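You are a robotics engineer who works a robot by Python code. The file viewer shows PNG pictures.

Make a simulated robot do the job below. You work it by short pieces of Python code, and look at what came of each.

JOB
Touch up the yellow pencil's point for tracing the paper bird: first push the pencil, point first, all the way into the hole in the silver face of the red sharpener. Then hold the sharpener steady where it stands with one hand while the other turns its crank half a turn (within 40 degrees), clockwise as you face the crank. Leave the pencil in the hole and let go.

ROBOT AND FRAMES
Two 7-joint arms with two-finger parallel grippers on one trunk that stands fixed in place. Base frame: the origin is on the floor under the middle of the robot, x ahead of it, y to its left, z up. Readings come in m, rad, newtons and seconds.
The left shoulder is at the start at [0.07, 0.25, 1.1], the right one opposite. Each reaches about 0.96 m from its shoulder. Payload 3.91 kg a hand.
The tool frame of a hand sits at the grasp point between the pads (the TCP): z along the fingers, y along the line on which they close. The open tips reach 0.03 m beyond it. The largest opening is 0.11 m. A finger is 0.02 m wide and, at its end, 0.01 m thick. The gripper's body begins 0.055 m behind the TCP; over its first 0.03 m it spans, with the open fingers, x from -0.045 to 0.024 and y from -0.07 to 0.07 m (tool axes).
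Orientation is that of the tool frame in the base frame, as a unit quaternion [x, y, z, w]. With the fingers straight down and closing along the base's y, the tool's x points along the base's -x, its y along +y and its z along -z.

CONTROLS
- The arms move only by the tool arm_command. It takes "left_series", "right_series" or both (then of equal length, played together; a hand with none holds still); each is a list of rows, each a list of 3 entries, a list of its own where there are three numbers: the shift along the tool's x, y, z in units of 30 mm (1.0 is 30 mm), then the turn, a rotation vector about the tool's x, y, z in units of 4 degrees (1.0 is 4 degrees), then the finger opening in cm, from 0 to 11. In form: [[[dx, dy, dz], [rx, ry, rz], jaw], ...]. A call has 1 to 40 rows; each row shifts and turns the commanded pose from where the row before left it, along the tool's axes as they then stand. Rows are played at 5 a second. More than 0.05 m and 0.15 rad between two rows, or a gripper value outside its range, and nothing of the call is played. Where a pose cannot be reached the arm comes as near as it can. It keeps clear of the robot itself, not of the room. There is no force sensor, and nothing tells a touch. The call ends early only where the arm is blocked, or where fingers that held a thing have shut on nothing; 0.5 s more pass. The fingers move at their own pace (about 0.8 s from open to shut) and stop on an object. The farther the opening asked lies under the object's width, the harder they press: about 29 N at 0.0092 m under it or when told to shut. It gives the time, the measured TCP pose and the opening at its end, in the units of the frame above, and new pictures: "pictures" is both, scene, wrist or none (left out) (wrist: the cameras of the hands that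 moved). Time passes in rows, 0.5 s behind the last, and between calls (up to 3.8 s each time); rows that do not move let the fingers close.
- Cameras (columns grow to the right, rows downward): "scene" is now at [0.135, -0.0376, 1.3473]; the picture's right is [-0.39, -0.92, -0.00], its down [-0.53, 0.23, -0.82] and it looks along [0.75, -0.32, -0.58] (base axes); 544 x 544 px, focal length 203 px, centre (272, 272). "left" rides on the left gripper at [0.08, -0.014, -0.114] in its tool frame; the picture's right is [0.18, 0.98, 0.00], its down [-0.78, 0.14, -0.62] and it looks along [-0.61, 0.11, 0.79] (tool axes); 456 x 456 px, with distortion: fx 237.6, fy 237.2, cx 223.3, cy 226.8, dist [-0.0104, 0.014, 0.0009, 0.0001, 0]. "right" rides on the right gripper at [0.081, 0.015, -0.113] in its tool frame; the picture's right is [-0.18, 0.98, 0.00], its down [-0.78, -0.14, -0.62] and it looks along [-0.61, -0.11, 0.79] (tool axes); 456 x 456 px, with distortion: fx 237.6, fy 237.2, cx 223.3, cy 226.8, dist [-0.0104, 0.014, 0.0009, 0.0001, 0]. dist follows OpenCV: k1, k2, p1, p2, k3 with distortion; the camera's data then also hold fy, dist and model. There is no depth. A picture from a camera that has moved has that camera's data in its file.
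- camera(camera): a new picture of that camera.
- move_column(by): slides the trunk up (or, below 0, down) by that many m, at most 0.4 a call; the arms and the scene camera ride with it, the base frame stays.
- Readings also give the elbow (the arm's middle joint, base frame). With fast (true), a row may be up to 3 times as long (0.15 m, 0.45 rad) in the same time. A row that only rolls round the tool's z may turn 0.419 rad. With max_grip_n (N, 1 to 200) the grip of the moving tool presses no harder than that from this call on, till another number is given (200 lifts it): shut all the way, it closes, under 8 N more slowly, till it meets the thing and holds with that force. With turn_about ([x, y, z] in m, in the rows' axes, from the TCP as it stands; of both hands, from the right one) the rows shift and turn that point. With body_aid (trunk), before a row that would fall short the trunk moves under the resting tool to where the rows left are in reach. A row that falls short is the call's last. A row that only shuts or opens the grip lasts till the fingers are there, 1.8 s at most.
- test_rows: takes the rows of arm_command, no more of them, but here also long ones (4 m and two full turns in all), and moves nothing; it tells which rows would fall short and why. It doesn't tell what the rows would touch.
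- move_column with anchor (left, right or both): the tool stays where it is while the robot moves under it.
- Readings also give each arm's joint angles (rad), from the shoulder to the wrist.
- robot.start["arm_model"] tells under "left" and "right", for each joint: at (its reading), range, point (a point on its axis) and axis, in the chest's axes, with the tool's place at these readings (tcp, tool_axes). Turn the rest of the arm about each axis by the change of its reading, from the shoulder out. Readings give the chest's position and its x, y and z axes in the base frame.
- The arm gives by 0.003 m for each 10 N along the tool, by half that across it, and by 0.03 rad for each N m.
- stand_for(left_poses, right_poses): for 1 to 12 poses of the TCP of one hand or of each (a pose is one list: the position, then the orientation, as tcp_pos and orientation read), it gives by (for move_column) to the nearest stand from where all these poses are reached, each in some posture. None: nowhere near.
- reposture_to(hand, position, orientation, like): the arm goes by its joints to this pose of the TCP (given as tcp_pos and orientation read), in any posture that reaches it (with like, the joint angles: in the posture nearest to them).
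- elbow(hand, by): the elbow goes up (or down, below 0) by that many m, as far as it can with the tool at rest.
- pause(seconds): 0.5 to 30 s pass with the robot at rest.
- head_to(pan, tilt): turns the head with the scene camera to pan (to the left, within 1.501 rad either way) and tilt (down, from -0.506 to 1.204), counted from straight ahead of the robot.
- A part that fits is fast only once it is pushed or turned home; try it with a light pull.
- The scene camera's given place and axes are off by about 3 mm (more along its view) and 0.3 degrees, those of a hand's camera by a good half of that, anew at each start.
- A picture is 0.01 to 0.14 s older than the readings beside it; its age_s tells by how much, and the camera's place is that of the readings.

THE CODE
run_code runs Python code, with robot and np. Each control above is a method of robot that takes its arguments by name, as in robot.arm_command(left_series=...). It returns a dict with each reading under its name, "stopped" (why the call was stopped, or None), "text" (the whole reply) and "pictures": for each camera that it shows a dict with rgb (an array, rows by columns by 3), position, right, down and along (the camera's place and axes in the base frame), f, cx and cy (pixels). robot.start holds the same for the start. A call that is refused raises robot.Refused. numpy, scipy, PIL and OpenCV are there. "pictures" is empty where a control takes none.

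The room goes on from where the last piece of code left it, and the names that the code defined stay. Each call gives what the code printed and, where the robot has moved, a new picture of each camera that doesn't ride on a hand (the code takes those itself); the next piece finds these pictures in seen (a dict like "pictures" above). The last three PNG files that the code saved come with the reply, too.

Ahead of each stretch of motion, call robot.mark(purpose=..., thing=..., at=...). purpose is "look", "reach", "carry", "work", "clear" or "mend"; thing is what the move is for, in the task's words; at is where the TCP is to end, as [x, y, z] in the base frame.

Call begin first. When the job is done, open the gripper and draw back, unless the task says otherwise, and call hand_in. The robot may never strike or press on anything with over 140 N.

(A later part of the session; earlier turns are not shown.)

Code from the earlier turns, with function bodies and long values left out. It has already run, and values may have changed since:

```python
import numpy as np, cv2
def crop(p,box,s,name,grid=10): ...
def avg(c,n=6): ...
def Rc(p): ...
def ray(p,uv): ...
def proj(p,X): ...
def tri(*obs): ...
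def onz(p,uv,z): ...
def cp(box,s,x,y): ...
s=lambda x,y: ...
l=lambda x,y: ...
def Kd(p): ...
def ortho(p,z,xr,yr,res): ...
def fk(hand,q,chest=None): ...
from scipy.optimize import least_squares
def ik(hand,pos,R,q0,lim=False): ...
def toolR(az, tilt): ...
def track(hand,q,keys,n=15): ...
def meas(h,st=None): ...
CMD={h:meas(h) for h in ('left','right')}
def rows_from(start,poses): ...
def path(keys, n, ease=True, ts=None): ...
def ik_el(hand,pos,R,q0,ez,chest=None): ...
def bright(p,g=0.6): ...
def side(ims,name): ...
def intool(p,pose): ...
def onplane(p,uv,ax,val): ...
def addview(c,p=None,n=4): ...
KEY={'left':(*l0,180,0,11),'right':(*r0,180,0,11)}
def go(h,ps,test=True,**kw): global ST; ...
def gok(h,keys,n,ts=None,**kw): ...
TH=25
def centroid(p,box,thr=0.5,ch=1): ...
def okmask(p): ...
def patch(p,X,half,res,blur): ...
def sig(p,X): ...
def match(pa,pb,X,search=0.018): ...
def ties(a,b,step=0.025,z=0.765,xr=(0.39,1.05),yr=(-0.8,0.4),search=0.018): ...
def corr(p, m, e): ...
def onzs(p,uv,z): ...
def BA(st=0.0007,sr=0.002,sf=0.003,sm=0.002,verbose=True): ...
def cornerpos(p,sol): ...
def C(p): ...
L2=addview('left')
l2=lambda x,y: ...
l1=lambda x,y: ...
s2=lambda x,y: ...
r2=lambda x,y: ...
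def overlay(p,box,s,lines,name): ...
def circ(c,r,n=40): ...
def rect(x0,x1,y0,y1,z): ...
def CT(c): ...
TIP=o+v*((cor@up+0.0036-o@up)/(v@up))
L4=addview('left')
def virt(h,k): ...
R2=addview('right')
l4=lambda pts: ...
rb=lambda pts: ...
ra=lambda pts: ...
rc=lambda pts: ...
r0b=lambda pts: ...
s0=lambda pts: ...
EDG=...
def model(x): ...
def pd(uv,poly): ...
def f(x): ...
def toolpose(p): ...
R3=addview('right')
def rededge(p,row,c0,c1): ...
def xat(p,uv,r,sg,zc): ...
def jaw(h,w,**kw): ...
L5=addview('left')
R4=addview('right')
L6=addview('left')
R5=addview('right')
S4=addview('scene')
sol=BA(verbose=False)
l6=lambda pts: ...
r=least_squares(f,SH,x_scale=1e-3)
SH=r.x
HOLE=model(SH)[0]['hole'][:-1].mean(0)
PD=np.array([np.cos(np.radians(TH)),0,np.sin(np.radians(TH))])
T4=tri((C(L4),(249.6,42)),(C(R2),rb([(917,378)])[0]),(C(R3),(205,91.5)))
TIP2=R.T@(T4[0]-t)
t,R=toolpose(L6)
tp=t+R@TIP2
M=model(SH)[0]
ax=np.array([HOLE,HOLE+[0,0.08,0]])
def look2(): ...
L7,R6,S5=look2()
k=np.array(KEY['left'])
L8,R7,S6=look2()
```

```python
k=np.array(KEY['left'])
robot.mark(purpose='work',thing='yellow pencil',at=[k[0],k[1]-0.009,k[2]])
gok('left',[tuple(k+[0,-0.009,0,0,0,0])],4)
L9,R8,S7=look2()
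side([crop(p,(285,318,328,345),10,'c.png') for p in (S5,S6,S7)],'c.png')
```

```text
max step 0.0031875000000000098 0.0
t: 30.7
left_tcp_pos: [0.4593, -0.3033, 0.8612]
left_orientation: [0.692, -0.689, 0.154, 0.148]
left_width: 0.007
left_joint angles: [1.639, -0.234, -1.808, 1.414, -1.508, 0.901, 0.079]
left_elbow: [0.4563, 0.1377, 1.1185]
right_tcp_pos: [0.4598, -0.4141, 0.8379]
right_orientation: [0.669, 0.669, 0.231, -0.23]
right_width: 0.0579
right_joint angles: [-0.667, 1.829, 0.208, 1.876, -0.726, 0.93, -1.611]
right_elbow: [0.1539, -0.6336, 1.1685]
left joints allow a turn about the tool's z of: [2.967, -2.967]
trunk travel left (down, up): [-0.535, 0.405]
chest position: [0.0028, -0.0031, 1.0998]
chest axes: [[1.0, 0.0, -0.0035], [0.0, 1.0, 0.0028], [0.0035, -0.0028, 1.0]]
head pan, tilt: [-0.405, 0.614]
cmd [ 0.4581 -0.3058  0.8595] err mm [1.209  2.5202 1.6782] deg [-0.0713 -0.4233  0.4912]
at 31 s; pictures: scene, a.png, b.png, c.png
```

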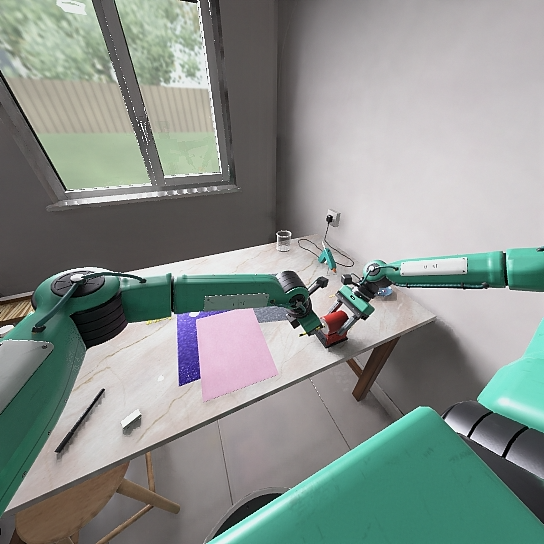

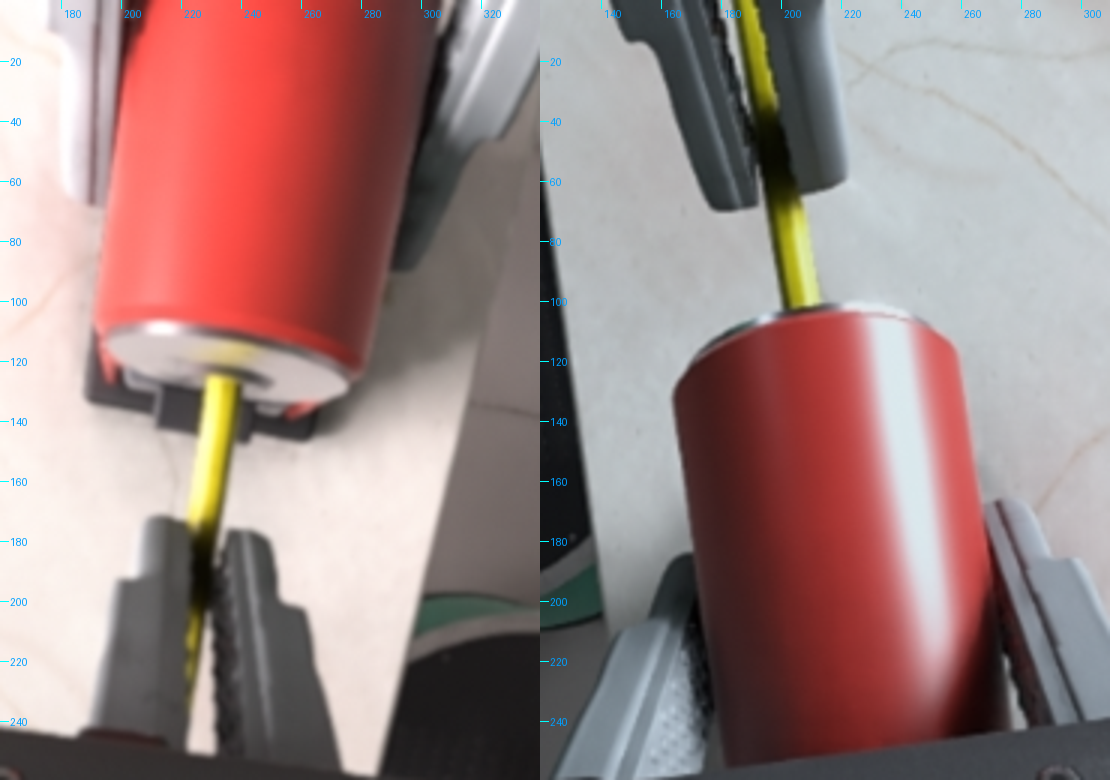

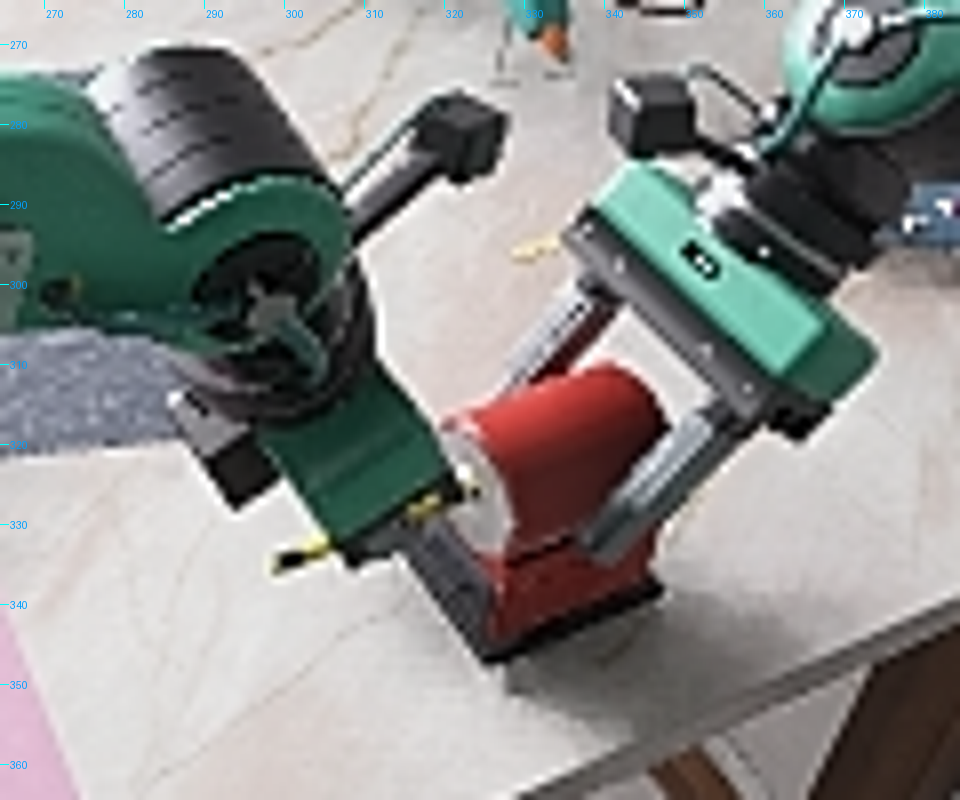

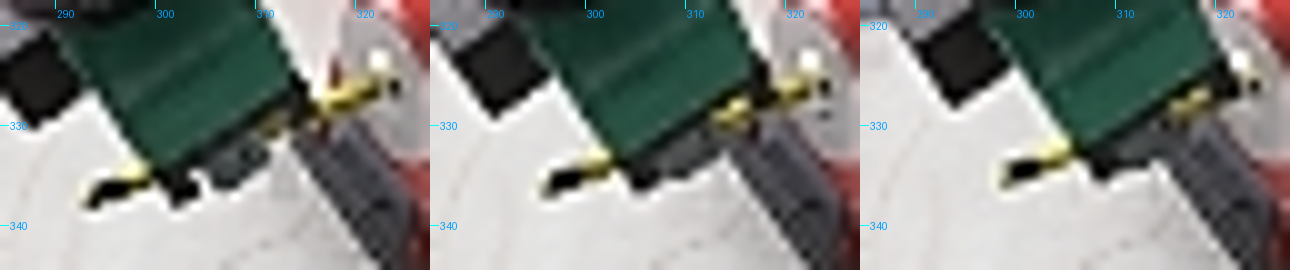

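```python
k=np.array(KEY['left'])
robot.mark(purpose='work',thing='yellow pencil',at=[k[0],k[1]-0.008,k[2]])
gok('left',[tuple(k+[0,-0.008,0,0,0,0])],4)
L10,R9,S8=look2()
side([crop(p,(285,318,328,345),10,'c.png') for p in (S6,S7,S8)],'c.png')
def shift(a,b,box):
    A=a['rgb'][box[1]:box[3],box[0]:box[2]].mean(2).astype(np.float32);B=b['rgb'][box[1]:box[3],box[0]:box[2]].mean(2).astype(np.float32)
    W=np.eye(2,3,dtype=np.float32)
    return cv2.findTransformECC(A,B,W,cv2.MOTION_TRANSLATION,(3,200,1e-6))[1][:,2]
for p in (R6,R7,R8,R9): print('table shift in right cam',shift(R5,p,(335,60,450,175)),'sharpener',shift(R5,p,(215,95,275,150)))
```

```text
max step 0.0028333333333333544 0.0
t: 31.7
left_tcp_pos: [0.4594, -0.3126, 0.8611]
left_orientation: [0.692, -0.689, 0.154, 0.148]
left_width: 0.007
left_joint angles: [1.635, -0.255, -1.803, 1.386, -1.503, 0.906, 0.07]
left_elbow: [0.4536, 0.1323, 1.1177]
right_tcp_pos: [0.4597, -0.4141, 0.8379]
right_orientation: [0.668, 0.669, 0.23, -0.23]
right_width: 0.0579
right_joint angles: [-0.667, 1.829, 0.208, 1.876, -0.726, 0.932, -1.613]
right_elbow: [0.1539, -0.6336, 1.1685]
left joints allow a turn about the tool's z of: [2.967, -2.967]
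trunk travel left (down, up): [-0.535, 0.405]
chest position: [0.0028, -0.0032, 1.0998]
chest axes: [[1.0, 0.0, -0.0035], [0.0, 1.0, 0.0028], [0.0035, -0.0028, 1.0]]
head pan, tilt: [-0.405, 0.614]
cmd [ 0.4581 -0.3138  0.8595] err mm [1.309  1.2202 1.5782] deg [-0.0713 -0.4233  0.4912]
table shift in right cam [-0.0992  0.0304] sharpener [0.0239 0.0028]
table shift in right cam [-0.0809  0.0858] sharpener [ 0.0246 -0.0249]
table shift in right cam [-0.1071  0.1322] sharpener [ 0.0261 -0.0169]
table shift in right cam [0.0582 0.158 ] sharpener [ 0.0178 -0.0753]
at 32 s; pictures: scene, a.png, b.png, c.png
```

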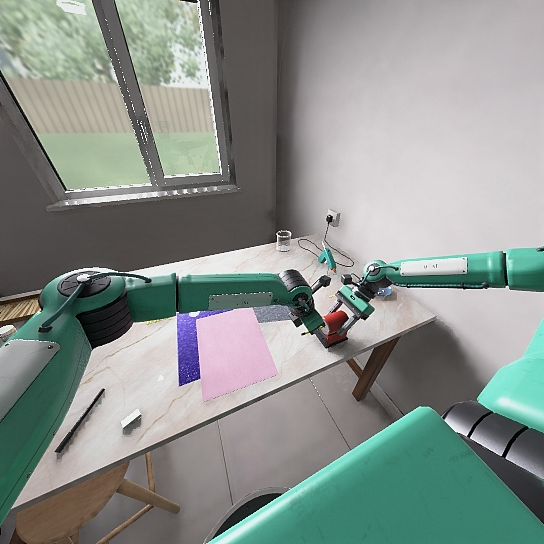

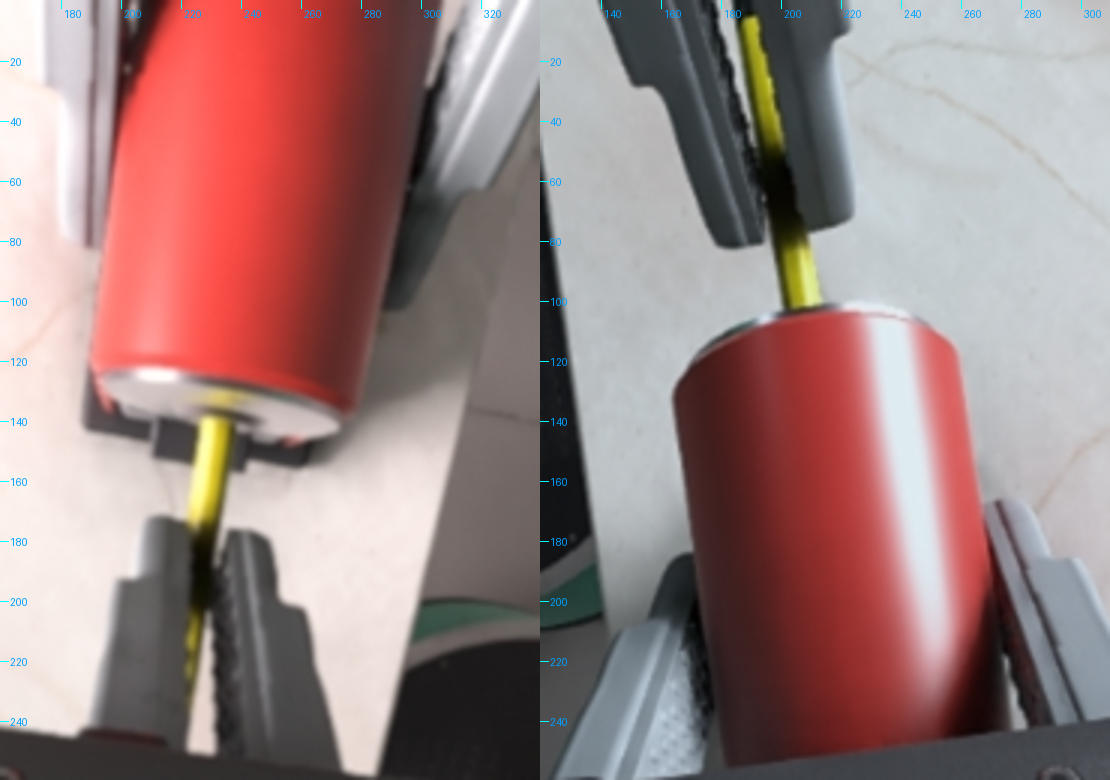

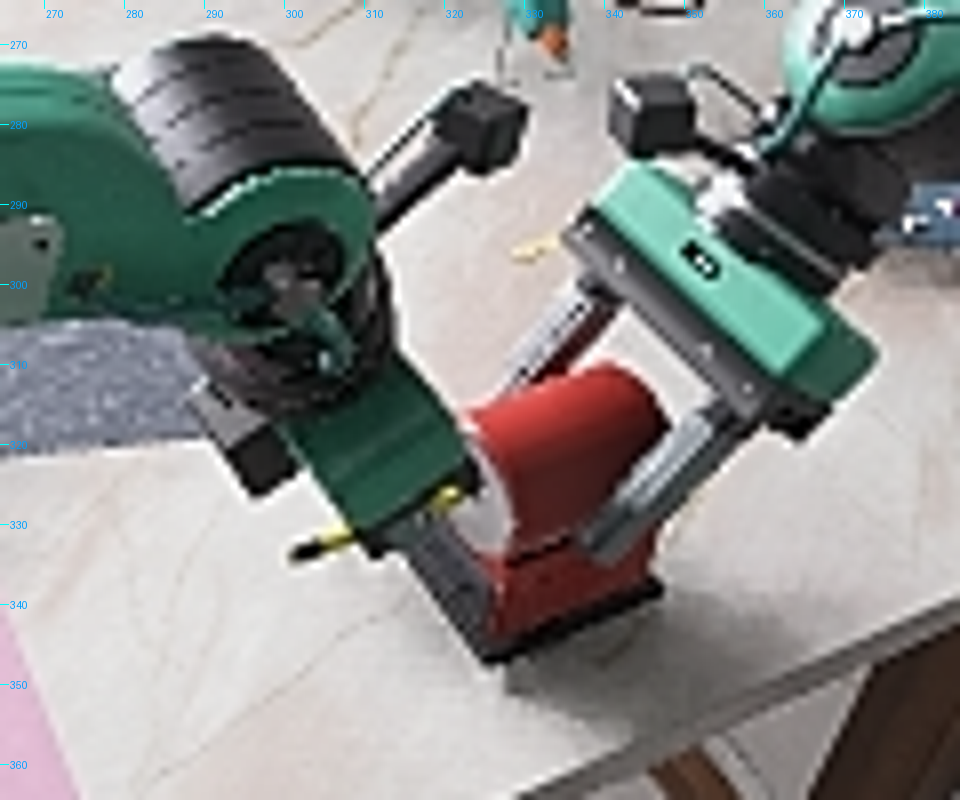

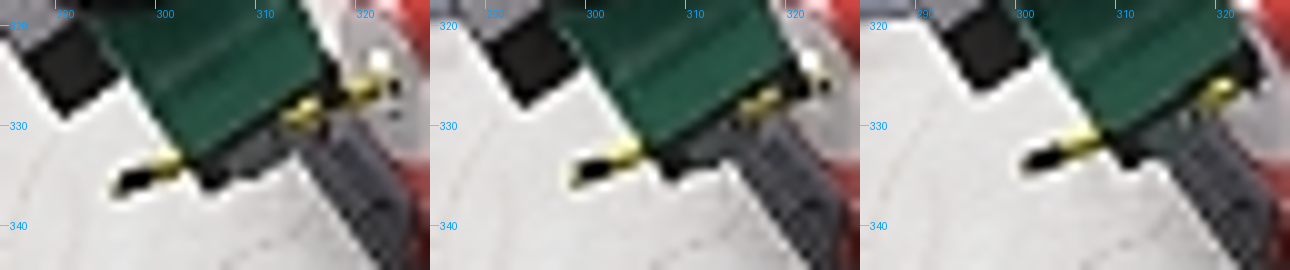

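```python
def like(p,ref):
    q=dict(C(ref));q['rgb']=p['rgb'];return q
Lband=np.linalg.norm(onz(C(L2),(249.6,42),0.7675)[:2]-onz(C(L2),(217.8,238.2),0.771)[:2]);print('tip to band',Lband)
def bandrow(p,r0=0,r1=40):
    a=p['rgb'].astype(float);out=[]
    for r_ in range(r0,r1):
        c=int(round(189.5+(r_-5)*0.15));out.append((a[r_,c-1:c+1,0]-a[r_,c-1:c+1,2]).mean())
    out=np.array(out);h=out.max()/2;i=np.argmax(out>h);r_=r0+i-(out[i]-h)/(out[i]-out[i-1]);return (190+(r_-5)*0.15,r_)
uv=bandrow(R9);b=onz(C(R5),uv,0.8355);print(uv,b,'depth',HOLE[1]-(b[1]-Lband),'by hand',-0.0007+(-0.2547+0.3126))
print('finger front',onz(C(R5),(185,81),0.837))
side([crop(p,(160,0,230,110),8,'c.png') for p in (R8,R9)],'c.png')
```

```text
tip to band 0.1226239675728414
(np.float64(190.04827586206898), np.float64(5.32183908045977)) [ 0.4581 -0.2877  0.8355] depth 0.05456865504699726 by hand 0.05720000000000001
finger front [ 0.4488 -0.3327  0.837 ]
at 32 s; pictures: c.png
```

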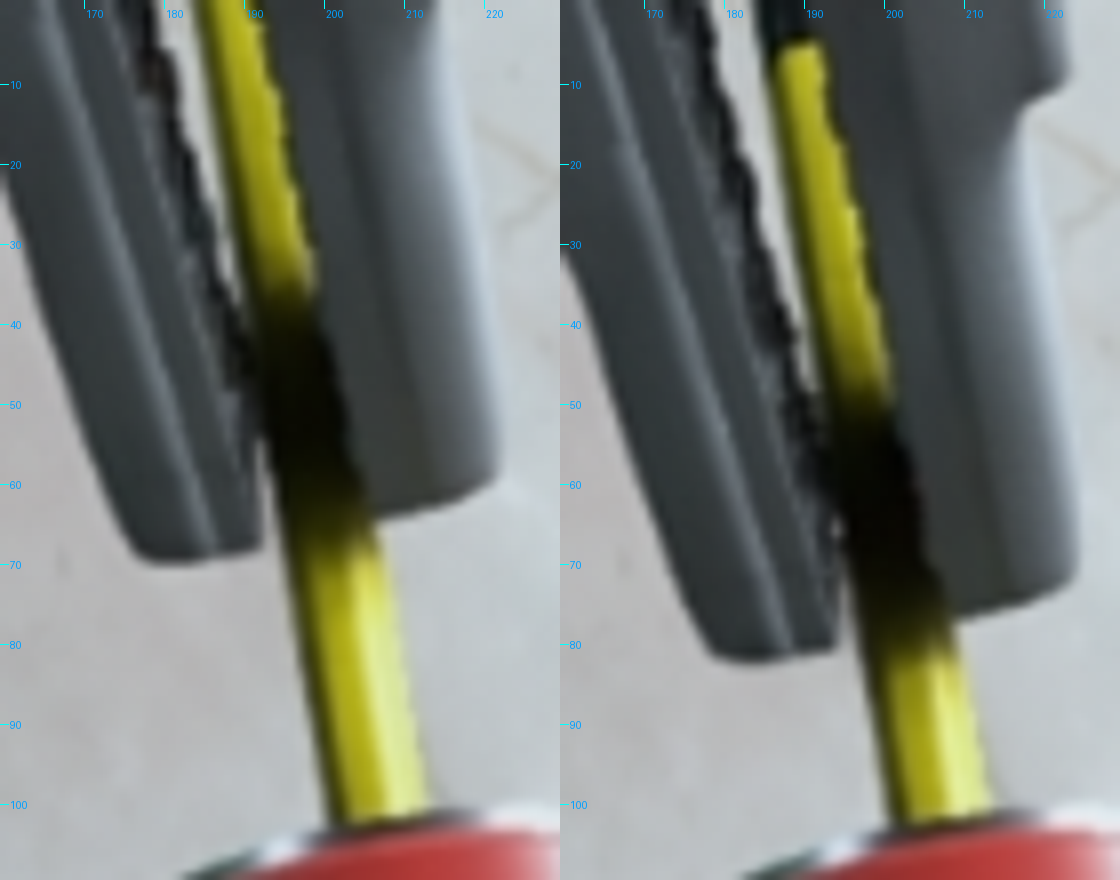

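```python
k=np.array(KEY['left'])
robot.mark(purpose='work',thing='yellow pencil',at=[k[0],k[1]-0.007,k[2]])
gok('left',[tuple(k+[0,-0.007,0,0,0,0])],4)
L11,R10,S9=look2()
uv=bandrow(R10);b=onz(C(R5),uv,0.8355);print(uv,b,'depth',HOLE[1]-(b[1]-Lband))
print('table shift in right cam',shift(R5,R10,(335,60,450,175)),'sharpener',shift(R5,R10,(235,95,275,150)))
side([crop(p,(160,0,230,110),8,'c.png') for p in (R9,R10)],'c.png')
```

```text
max step 0.0024791666666666434 0.0
t: 33.0
left_tcp_pos: [0.4596, -0.3176, 0.8618]
left_orientation: [-0.691, 0.691, -0.15, -0.148]
left_width: 0.007
left_joint angles: [1.632, -0.267, -1.798, 1.363, -1.491, 0.92, 0.051]
left_elbow: [0.4491, 0.1266, 1.1159]
right_tcp_pos: [0.461, -0.4158, 0.8372]
right_orientation: [0.669, 0.668, 0.231, -0.23]
right_width: 0.0579
right_joint angles: [-0.667, 1.827, 0.208, 1.871, -0.724, 0.935, -1.614]
right_elbow: [0.1503, -0.6365, 1.1699]
left joints allow a turn about the tool's z of: [2.967, -2.967]
trunk travel left (down, up): [-0.535, 0.405]
chest position: [0.0042, -0.0033, 1.0988]
chest axes: [[1.0, 0.0, -0.0035], [0.0, 1.0, 0.0029], [0.0035, -0.0029, 1.0]]
head pan, tilt: [-0.405, 0.614]
cmd [ 0.4581 -0.3208  0.8595] err mm [1.509  3.2202 2.2782] deg [ 0.2631 -0.1587  0.1845]
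(np.float64(190.84493670886076), np.float64(10.632911392405063)) [ 0.4581 -0.2909  0.8355] depth 0.05777017208272739
table shift in right cam [-0.6557 -1.8668] sharpener [-0.0159 -0.0228]
at 33 s; pictures: scene, a.png, b.png, c.png
```

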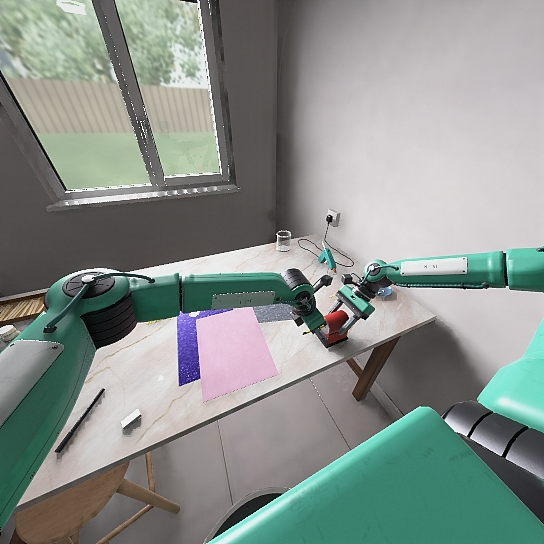

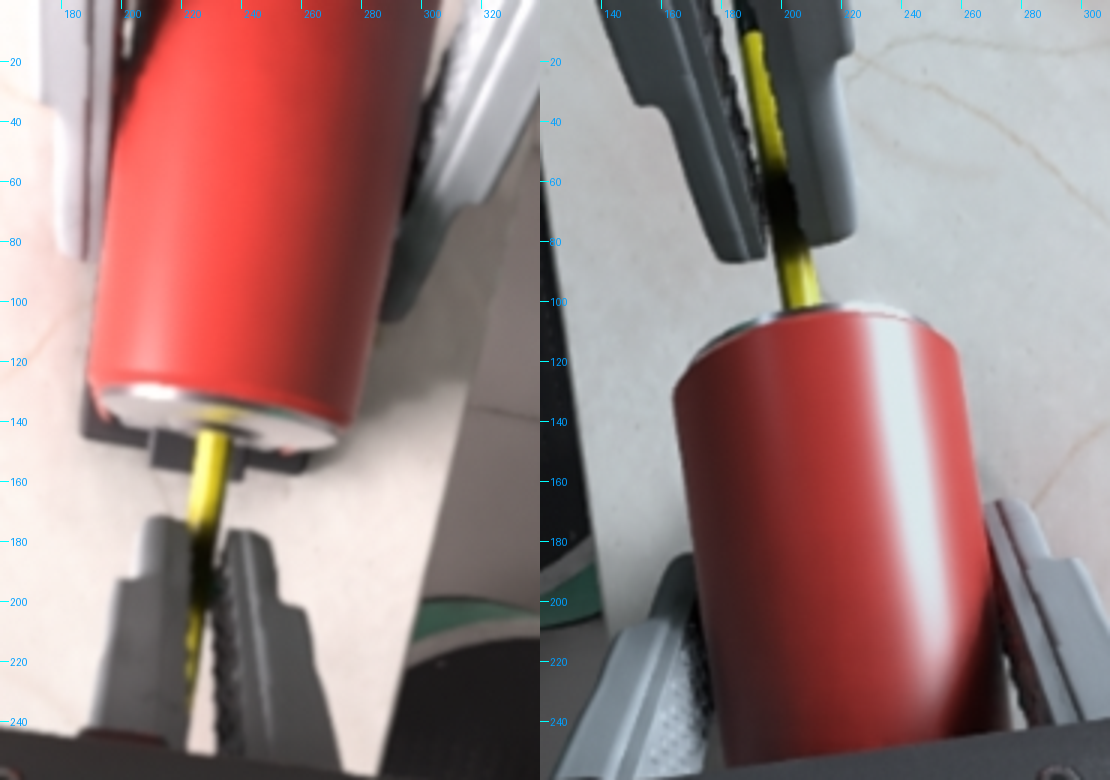

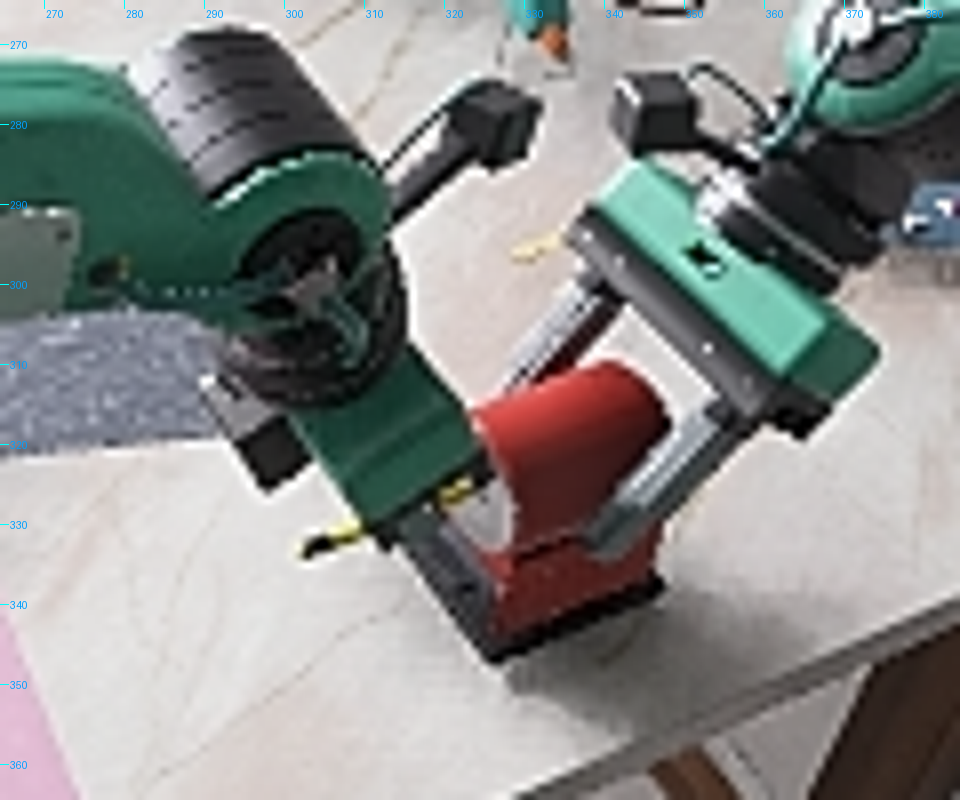

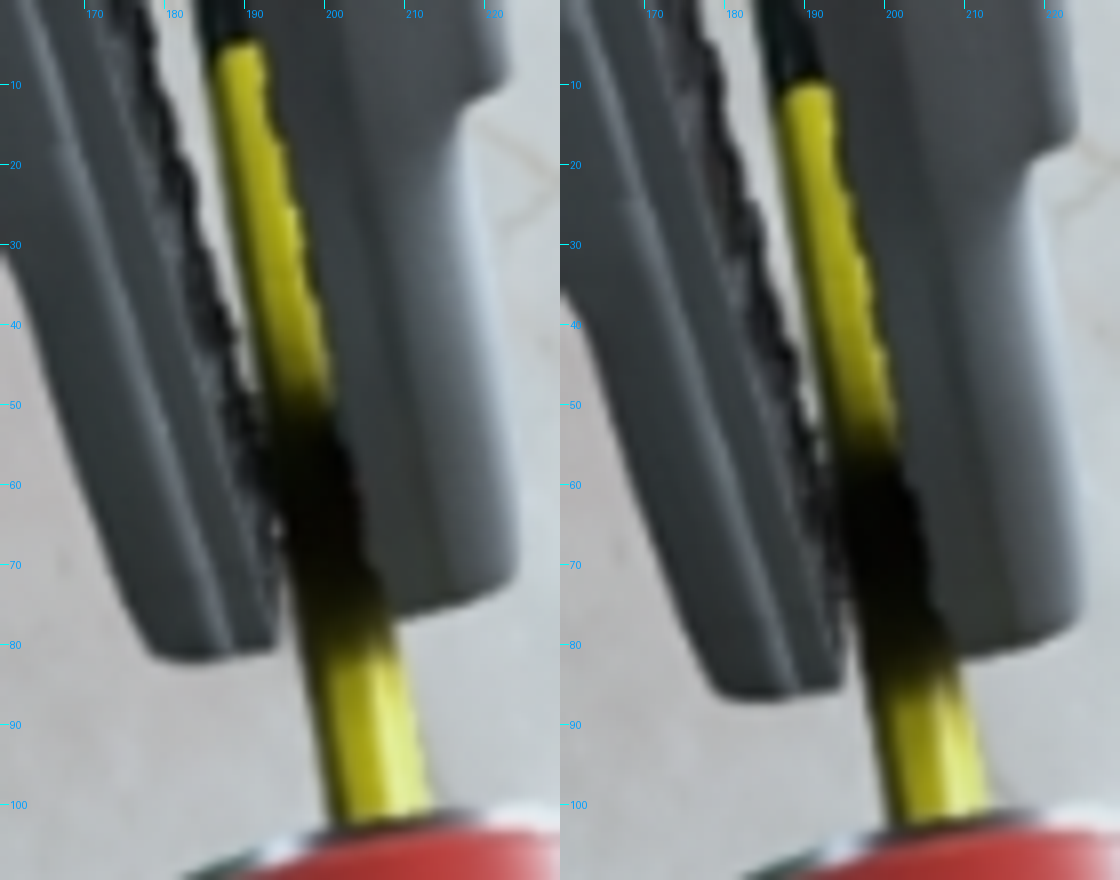

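```python
k=np.array(KEY['left'])
robot.mark(purpose='work',thing='yellow pencil',at=[k[0],k[1]-0.0025,k[2]])
gok('left',[tuple(k+[0,-0.0025,0,0,0,0])],2)
L12,R11,S10=look2()
uv=bandrow(R11);b=onz(C(R5),uv,0.8355);print(uv,b,'depth',HOLE[1]-(b[1]-Lband))
print('table shift in right cam',shift(R5,R11,(335,60,450,175)),'sharpener',shift(R5,R11,(235,95,275,150)))
side([crop(p,(160,0,230,110),8,'c.png') for p in (R10,R11)],'c.png')
```

```text
max step 0.001250000000000029 0.0
t: 33.6
left_tcp_pos: [0.4601, -0.3174, 0.862]
left_orientation: [0.692, -0.691, 0.149, 0.147]
left_width: 0.007
left_joint angles: [1.63, -0.272, -1.798, 1.354, -1.487, 0.925, 0.047]
left_elbow: [0.4515, 0.1234, 1.1188]
right_tcp_pos: [0.4616, -0.4171, 0.8382]
right_orientation: [0.67, 0.668, 0.23, -0.229]
right_width: 0.0579
right_joint angles: [-0.667, 1.827, 0.208, 1.869, -0.726, 0.937, -1.614]
right_elbow: [0.1503, -0.6365, 1.1699]
left joints allow a turn about the tool's z of: [2.967, -2.967]
trunk travel left (down, up): [-0.535, 0.405]
chest position: [0.0043, -0.0033, 1.0988]
chest axes: [[1.0, 0.0, -0.0035], [0.0, 1.0, 0.0029], [0.0035, -0.0029, 1.0]]
head pan, tilt: [-0.405, 0.614]
cmd [ 0.4581 -0.3233  0.8595] err mm [2.009  5.9202 2.4782] deg [ 0.4386 -0.1416  0.2637]
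(np.float64(190.82225609756097), np.float64(10.481707317073171)) [ 0.4581 -0.2908  0.8355] depth 0.05767889548675603
table shift in right cam [-1.6296 -3.3183] sharpener [-0.0073 -0.0102]
at 34 s; pictures: scene, a.png, b.png, c.png
```

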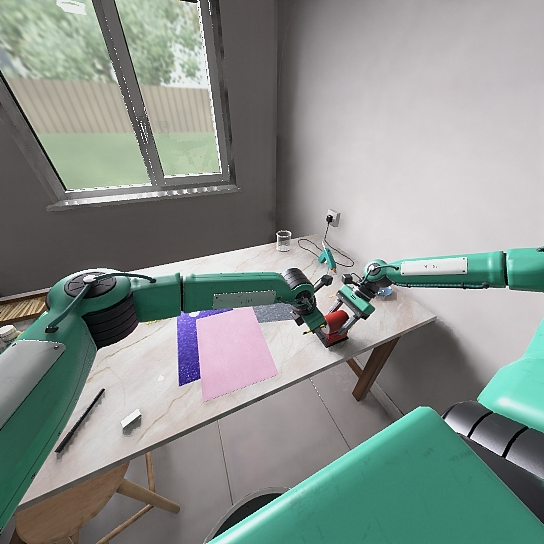

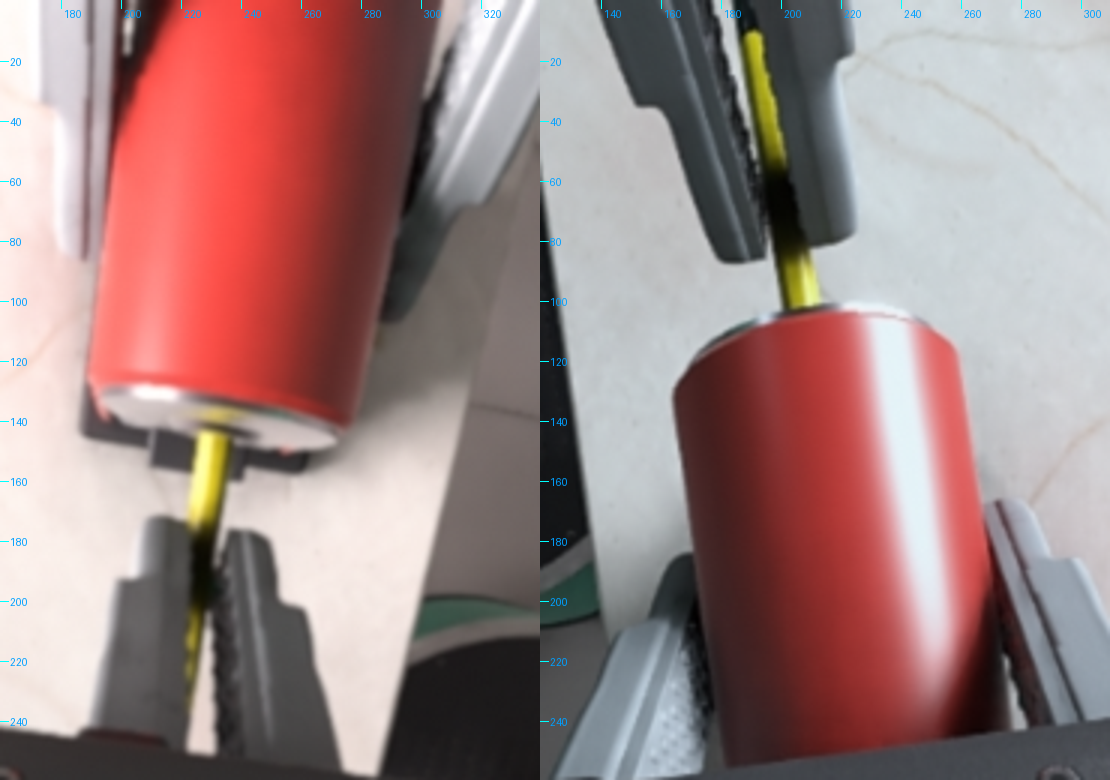

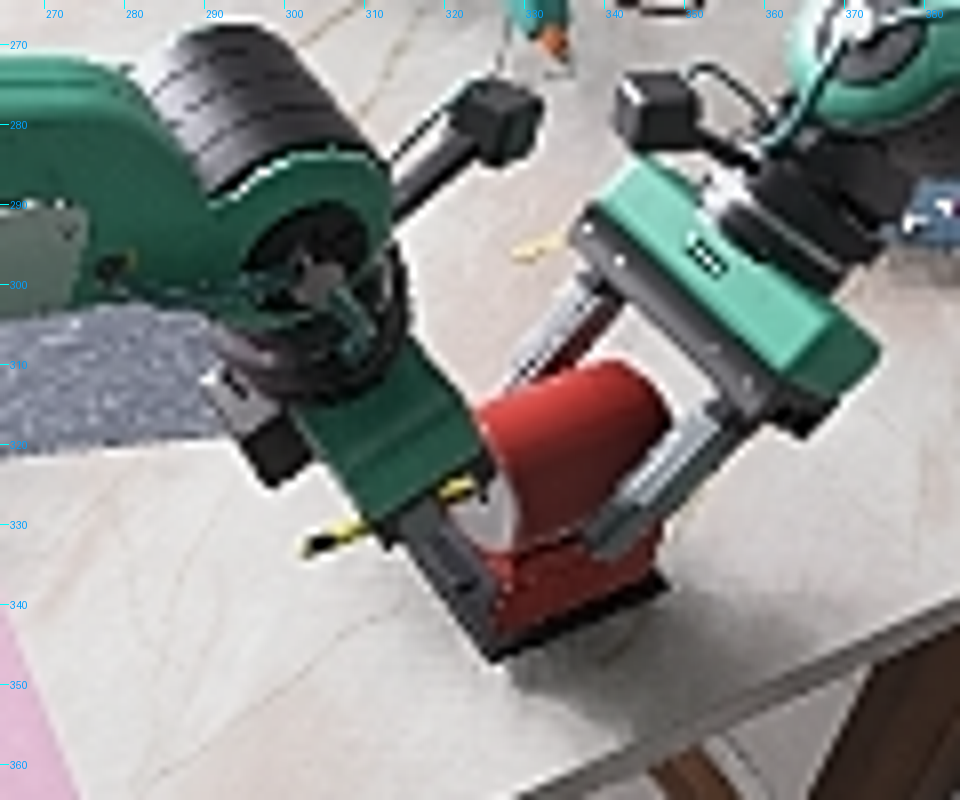

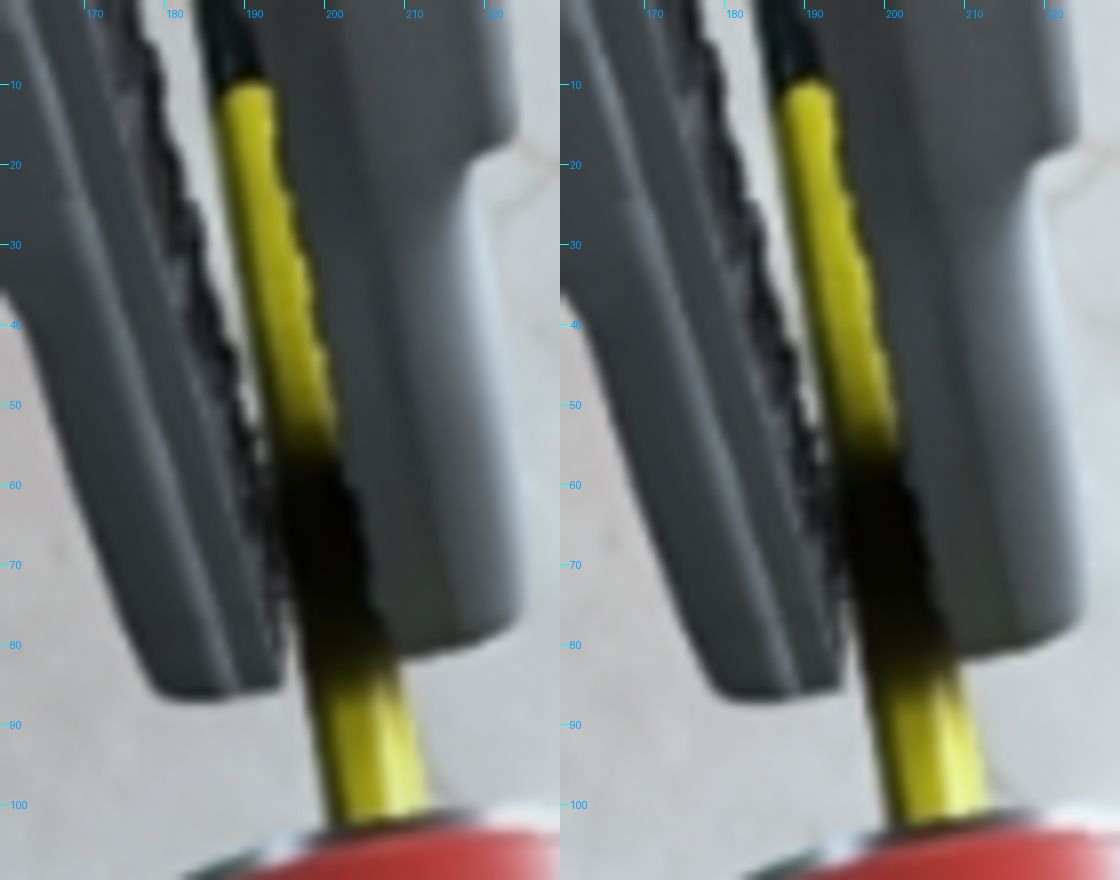

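```python
k=np.array(KEY['left'])
robot.mark(purpose='work',thing='yellow pencil',at=[k[0],k[1]+0.008,k[2]])
gok('left',[tuple(k+[0,0.008,0,0,0,0])],4)
L13,R12,S11=look2()
uv=bandrow(R12);b=onz(C(R5),uv,0.8355);print(uv,b,'depth',HOLE[1]-(b[1]-Lband))
print('table shift in right cam',shift(R5,R12,(335,60,450,175)),'sharpener',shift(R5,R12,(235,95,275,150)))
side([crop(p,(160,0,230,110),8,'c.png') for p in (R11,R12)],'c.png')
```

```text
max step 0.0028333333333333544 0.0
t: 34.6
left_tcp_pos: [0.4576, -0.3148, 0.8613]
left_orientation: [-0.69, 0.691, -0.152, -0.149]
left_width: 0.007
left_joint angles: [1.632, -0.258, -1.799, 1.377, -1.497, 0.911, 0.058]
left_elbow: [0.4475, 0.1296, 1.1174]
right_tcp_pos: [0.4606, -0.4137, 0.8374]
right_orientation: [0.668, 0.669, 0.231, -0.231]
right_width: 0.0579
right_joint angles: [-0.668, 1.831, 0.209, 1.876, -0.724, 0.932, -1.613]
right_elbow: [0.1535, -0.6376, 1.1702]
left joints allow a turn about the tool's z of: [2.967, -2.967]
trunk travel left (down, up): [-0.535, 0.405]
chest position: [0.0043, -0.0033, 1.0988]
chest axes: [[1.0, 0.0, -0.0036], [0.0001, 1.0, 0.0029], [0.0036, -0.0029, 1.0]]
head pan, tilt: [-0.405, 0.614]
cmd [ 0.4581 -0.3153  0.8595] err mm [-0.491   0.5202  1.7782] deg [ 0.0081 -0.2549  0.1226]
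(np.float64(190.781), np.float64(10.206666666666667)) [ 0.4581 -0.2906  0.8355] depth 0.05751288214968597
table shift in right cam [0.4898 1.1108] sharpener [-0.0278  0.1409]
at 35 s; pictures: scene, a.png, b.png, c.png
```

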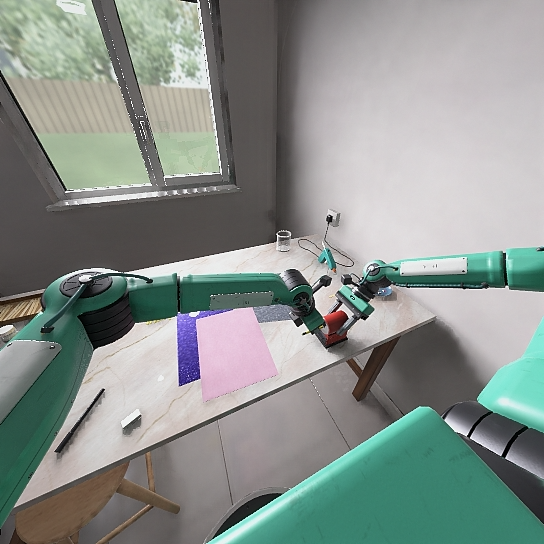

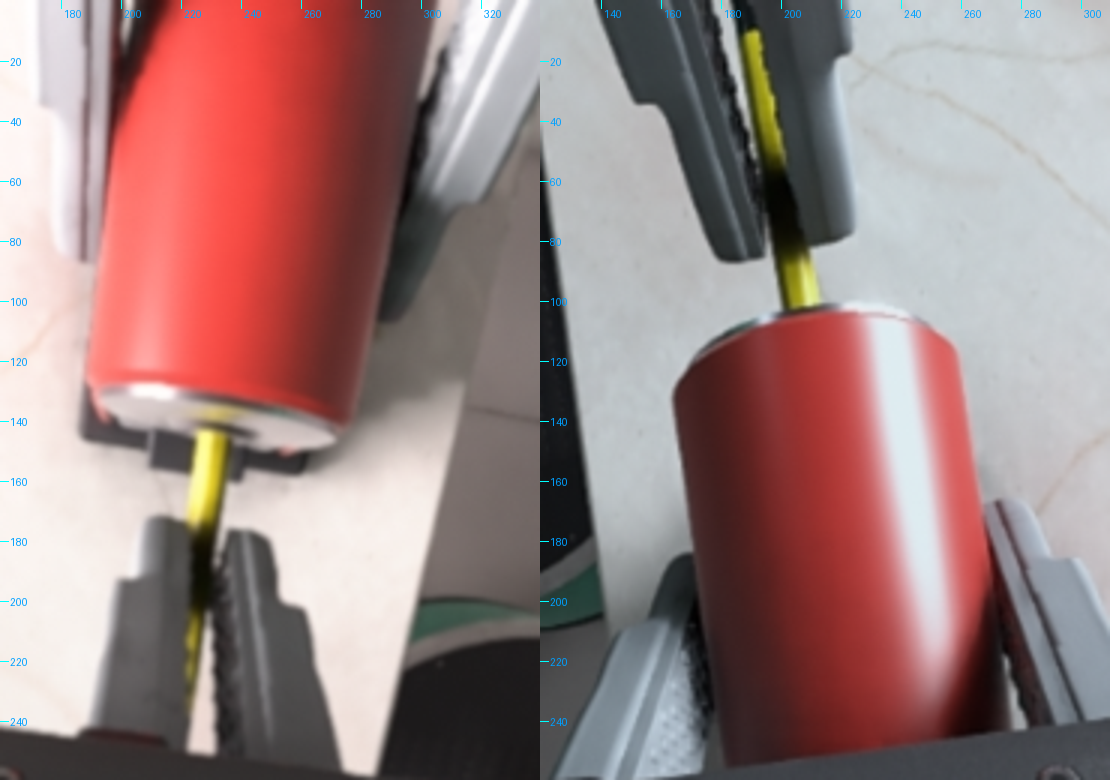

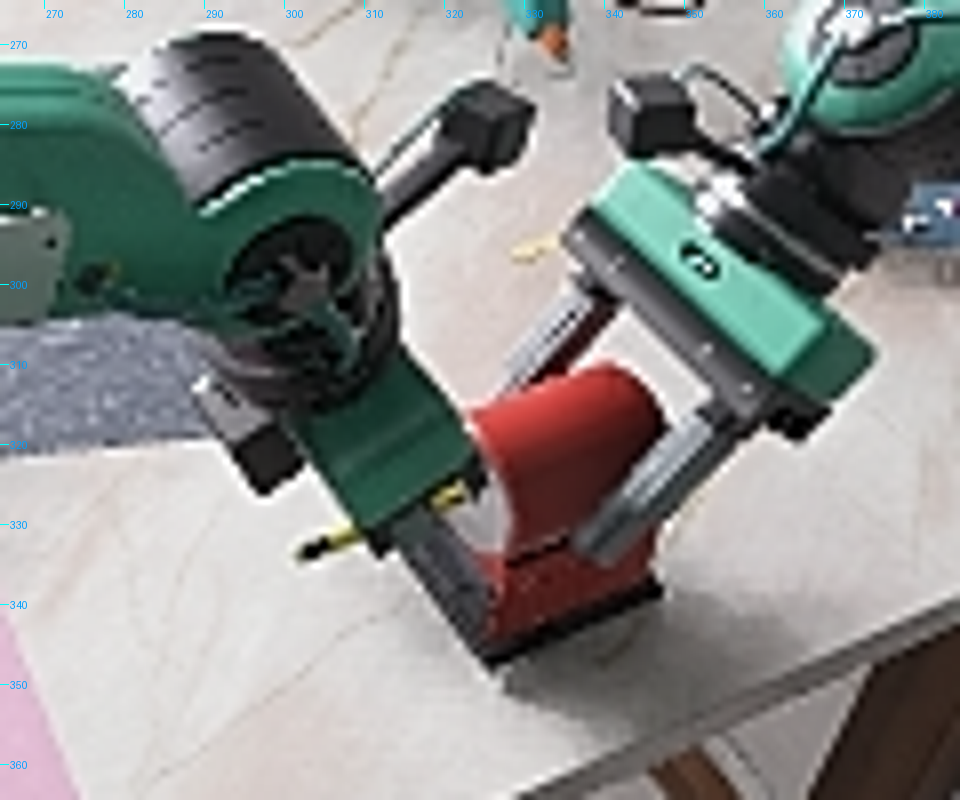

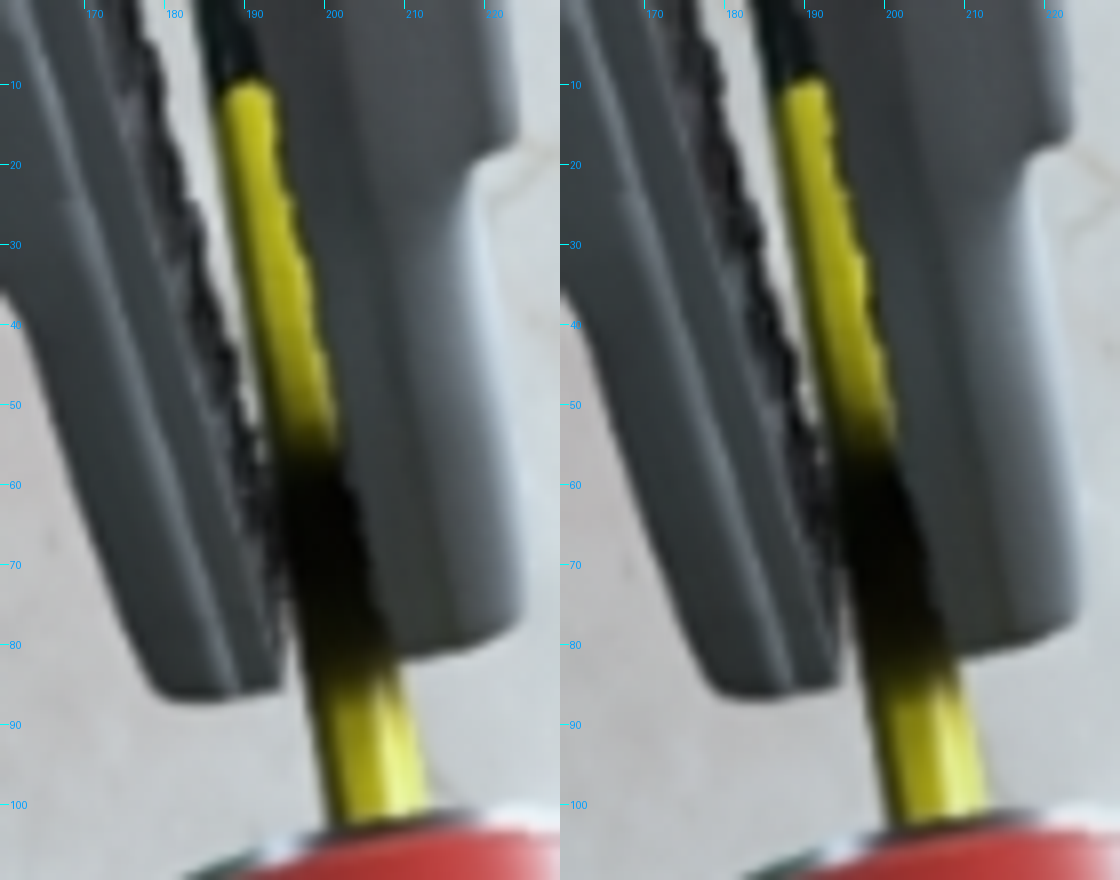

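```python
robot.mark(purpose='clear',thing='yellow pencil',at=CMD['left'][0].tolist())
jaw('left',8.5)
R13=addview('right');print('band',bandrow(R13))
Rk=toolR(90,38);PAD=np.array([0,0,0.021])
pk=np.array([0.4598,-0.4705,0.7995])-Rk@PAD+np.array([0.0015,0,-0.0008]);print(pk)
k=KEY['right']
ps=path([(*k[:5],8),(pk[0],-0.470,0.823,90,38,8),(*pk,90,38,8)],8)
ps=[(*CMD['right'],8)]+ps[:-1]+[(ps[-1][0],ps[-1][1],3.5)]
print([np.round(p[0][1],3) for p in ps])
robot.mark(purpose='reach',thing='crank',at=pk.tolist())
if go('right',ps): KEY['right']=(*pk,90,38,3.5)
R14=addview('right');L14=addview('left');S12=addview('scene')
side([crop(L14,(130,0,340,260),3,'a.png',20),crop(R14,(120,0,330,260),3,'a.png',20)],'a.png');crop(S12,(270,260,400,365),8,'b.png');crop(bright(R14,0.8),(170,130,280,230),10,'c.png')
```

```text
max step 0.0 0.0
t: 35.6
left_tcp_pos: [0.4579, -0.3146, 0.8614]
left_orientation: [-0.691, 0.691, -0.15, -0.15]
left_width: 0.0849
left_joint angles: [1.632, -0.258, -1.799, 1.377, -1.494, 0.913, 0.056]
left_elbow: [0.4475, 0.1296, 1.1174]
right_tcp_pos: [0.461, -0.4137, 0.8373]
right_orientation: [0.669, 0.668, 0.231, -0.231]
right_width: 0.0579
right_joint angles: [-0.67, 1.833, 0.209, 1.876, -0.724, 0.929, -1.611]
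right_elbow: [0.1535, -0.6376, 1.1702]
left joints allow a turn about the tool's z of: [2.967, -2.967]
trunk travel left (down, up): [-0.535, 0.405]
chest position: [0.0041, -0.0032, 1.0988]
chest axes: [[1.0, 0.0, -0.0034], [0.0, 1.0, 0.0028], [0.0034, -0.0028, 1.0]]
head pan, tilt: [-0.405, 0.614]
cmd [ 0.4581 -0.3153  0.8595] err mm [-0.191   0.7202  1.8782] deg [ 0.1049 -0.0001  0.15  ]
band (np.float64(193.03254716981132), np.float64(25.21698113207547))
[ 0.4613 -0.4834  0.8152]
[np.float64(-0.414), np.float64(-0.417), np.float64(-0.424), np.float64(-0.436), np.float64(-0.45), np.float64(-0.465), np.float64(-0.475), np.float64(-0.481), np.float64(-0.483)]
max step 0.01542103559128864 2.2204460492503126e-16
t: 38.8
left_tcp_pos: [0.4579, -0.3145, 0.8614]
left_orientation: [-0.691, 0.691, -0.151, -0.149]
left_width: 0.0849
left_joint angles: [1.632, -0.257, -1.799, 1.377, -1.494, 0.913, 0.056]
left_elbow: [0.4475, 0.1296, 1.1174]
right_tcp_pos: [0.4588, -0.4832, 0.8179]
right_orientation: [0.669, 0.668, 0.23, -0.231]
right_width: 0.0391
right_joint angles: [-0.684, 1.761, 0.197, 1.71, -0.717, 1.058, -1.756]
right_elbow: [0.136, -0.6423, 1.1517]
right joints allow a turn about the tool's z of: [5.76, -1.222]
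trunk travel left (down, up): [-0.535, 0.405]
chest position: [0.004, -0.0032, 1.0988]
chest axes: [[1.0, 0.0, -0.0033], [0.0, 1.0, 0.0028], [0.0033, -0.0028, 1.0]]
head pan, tilt: [-0.405, 0.614]
cmd [ 0.4613 -0.4834  0.8152] err mm [-2.5     0.2289  2.6518] deg [ 0.0486  0.103  -0.0502]
at 39 s; pictures: scene, a.png, b.png, c.png
```

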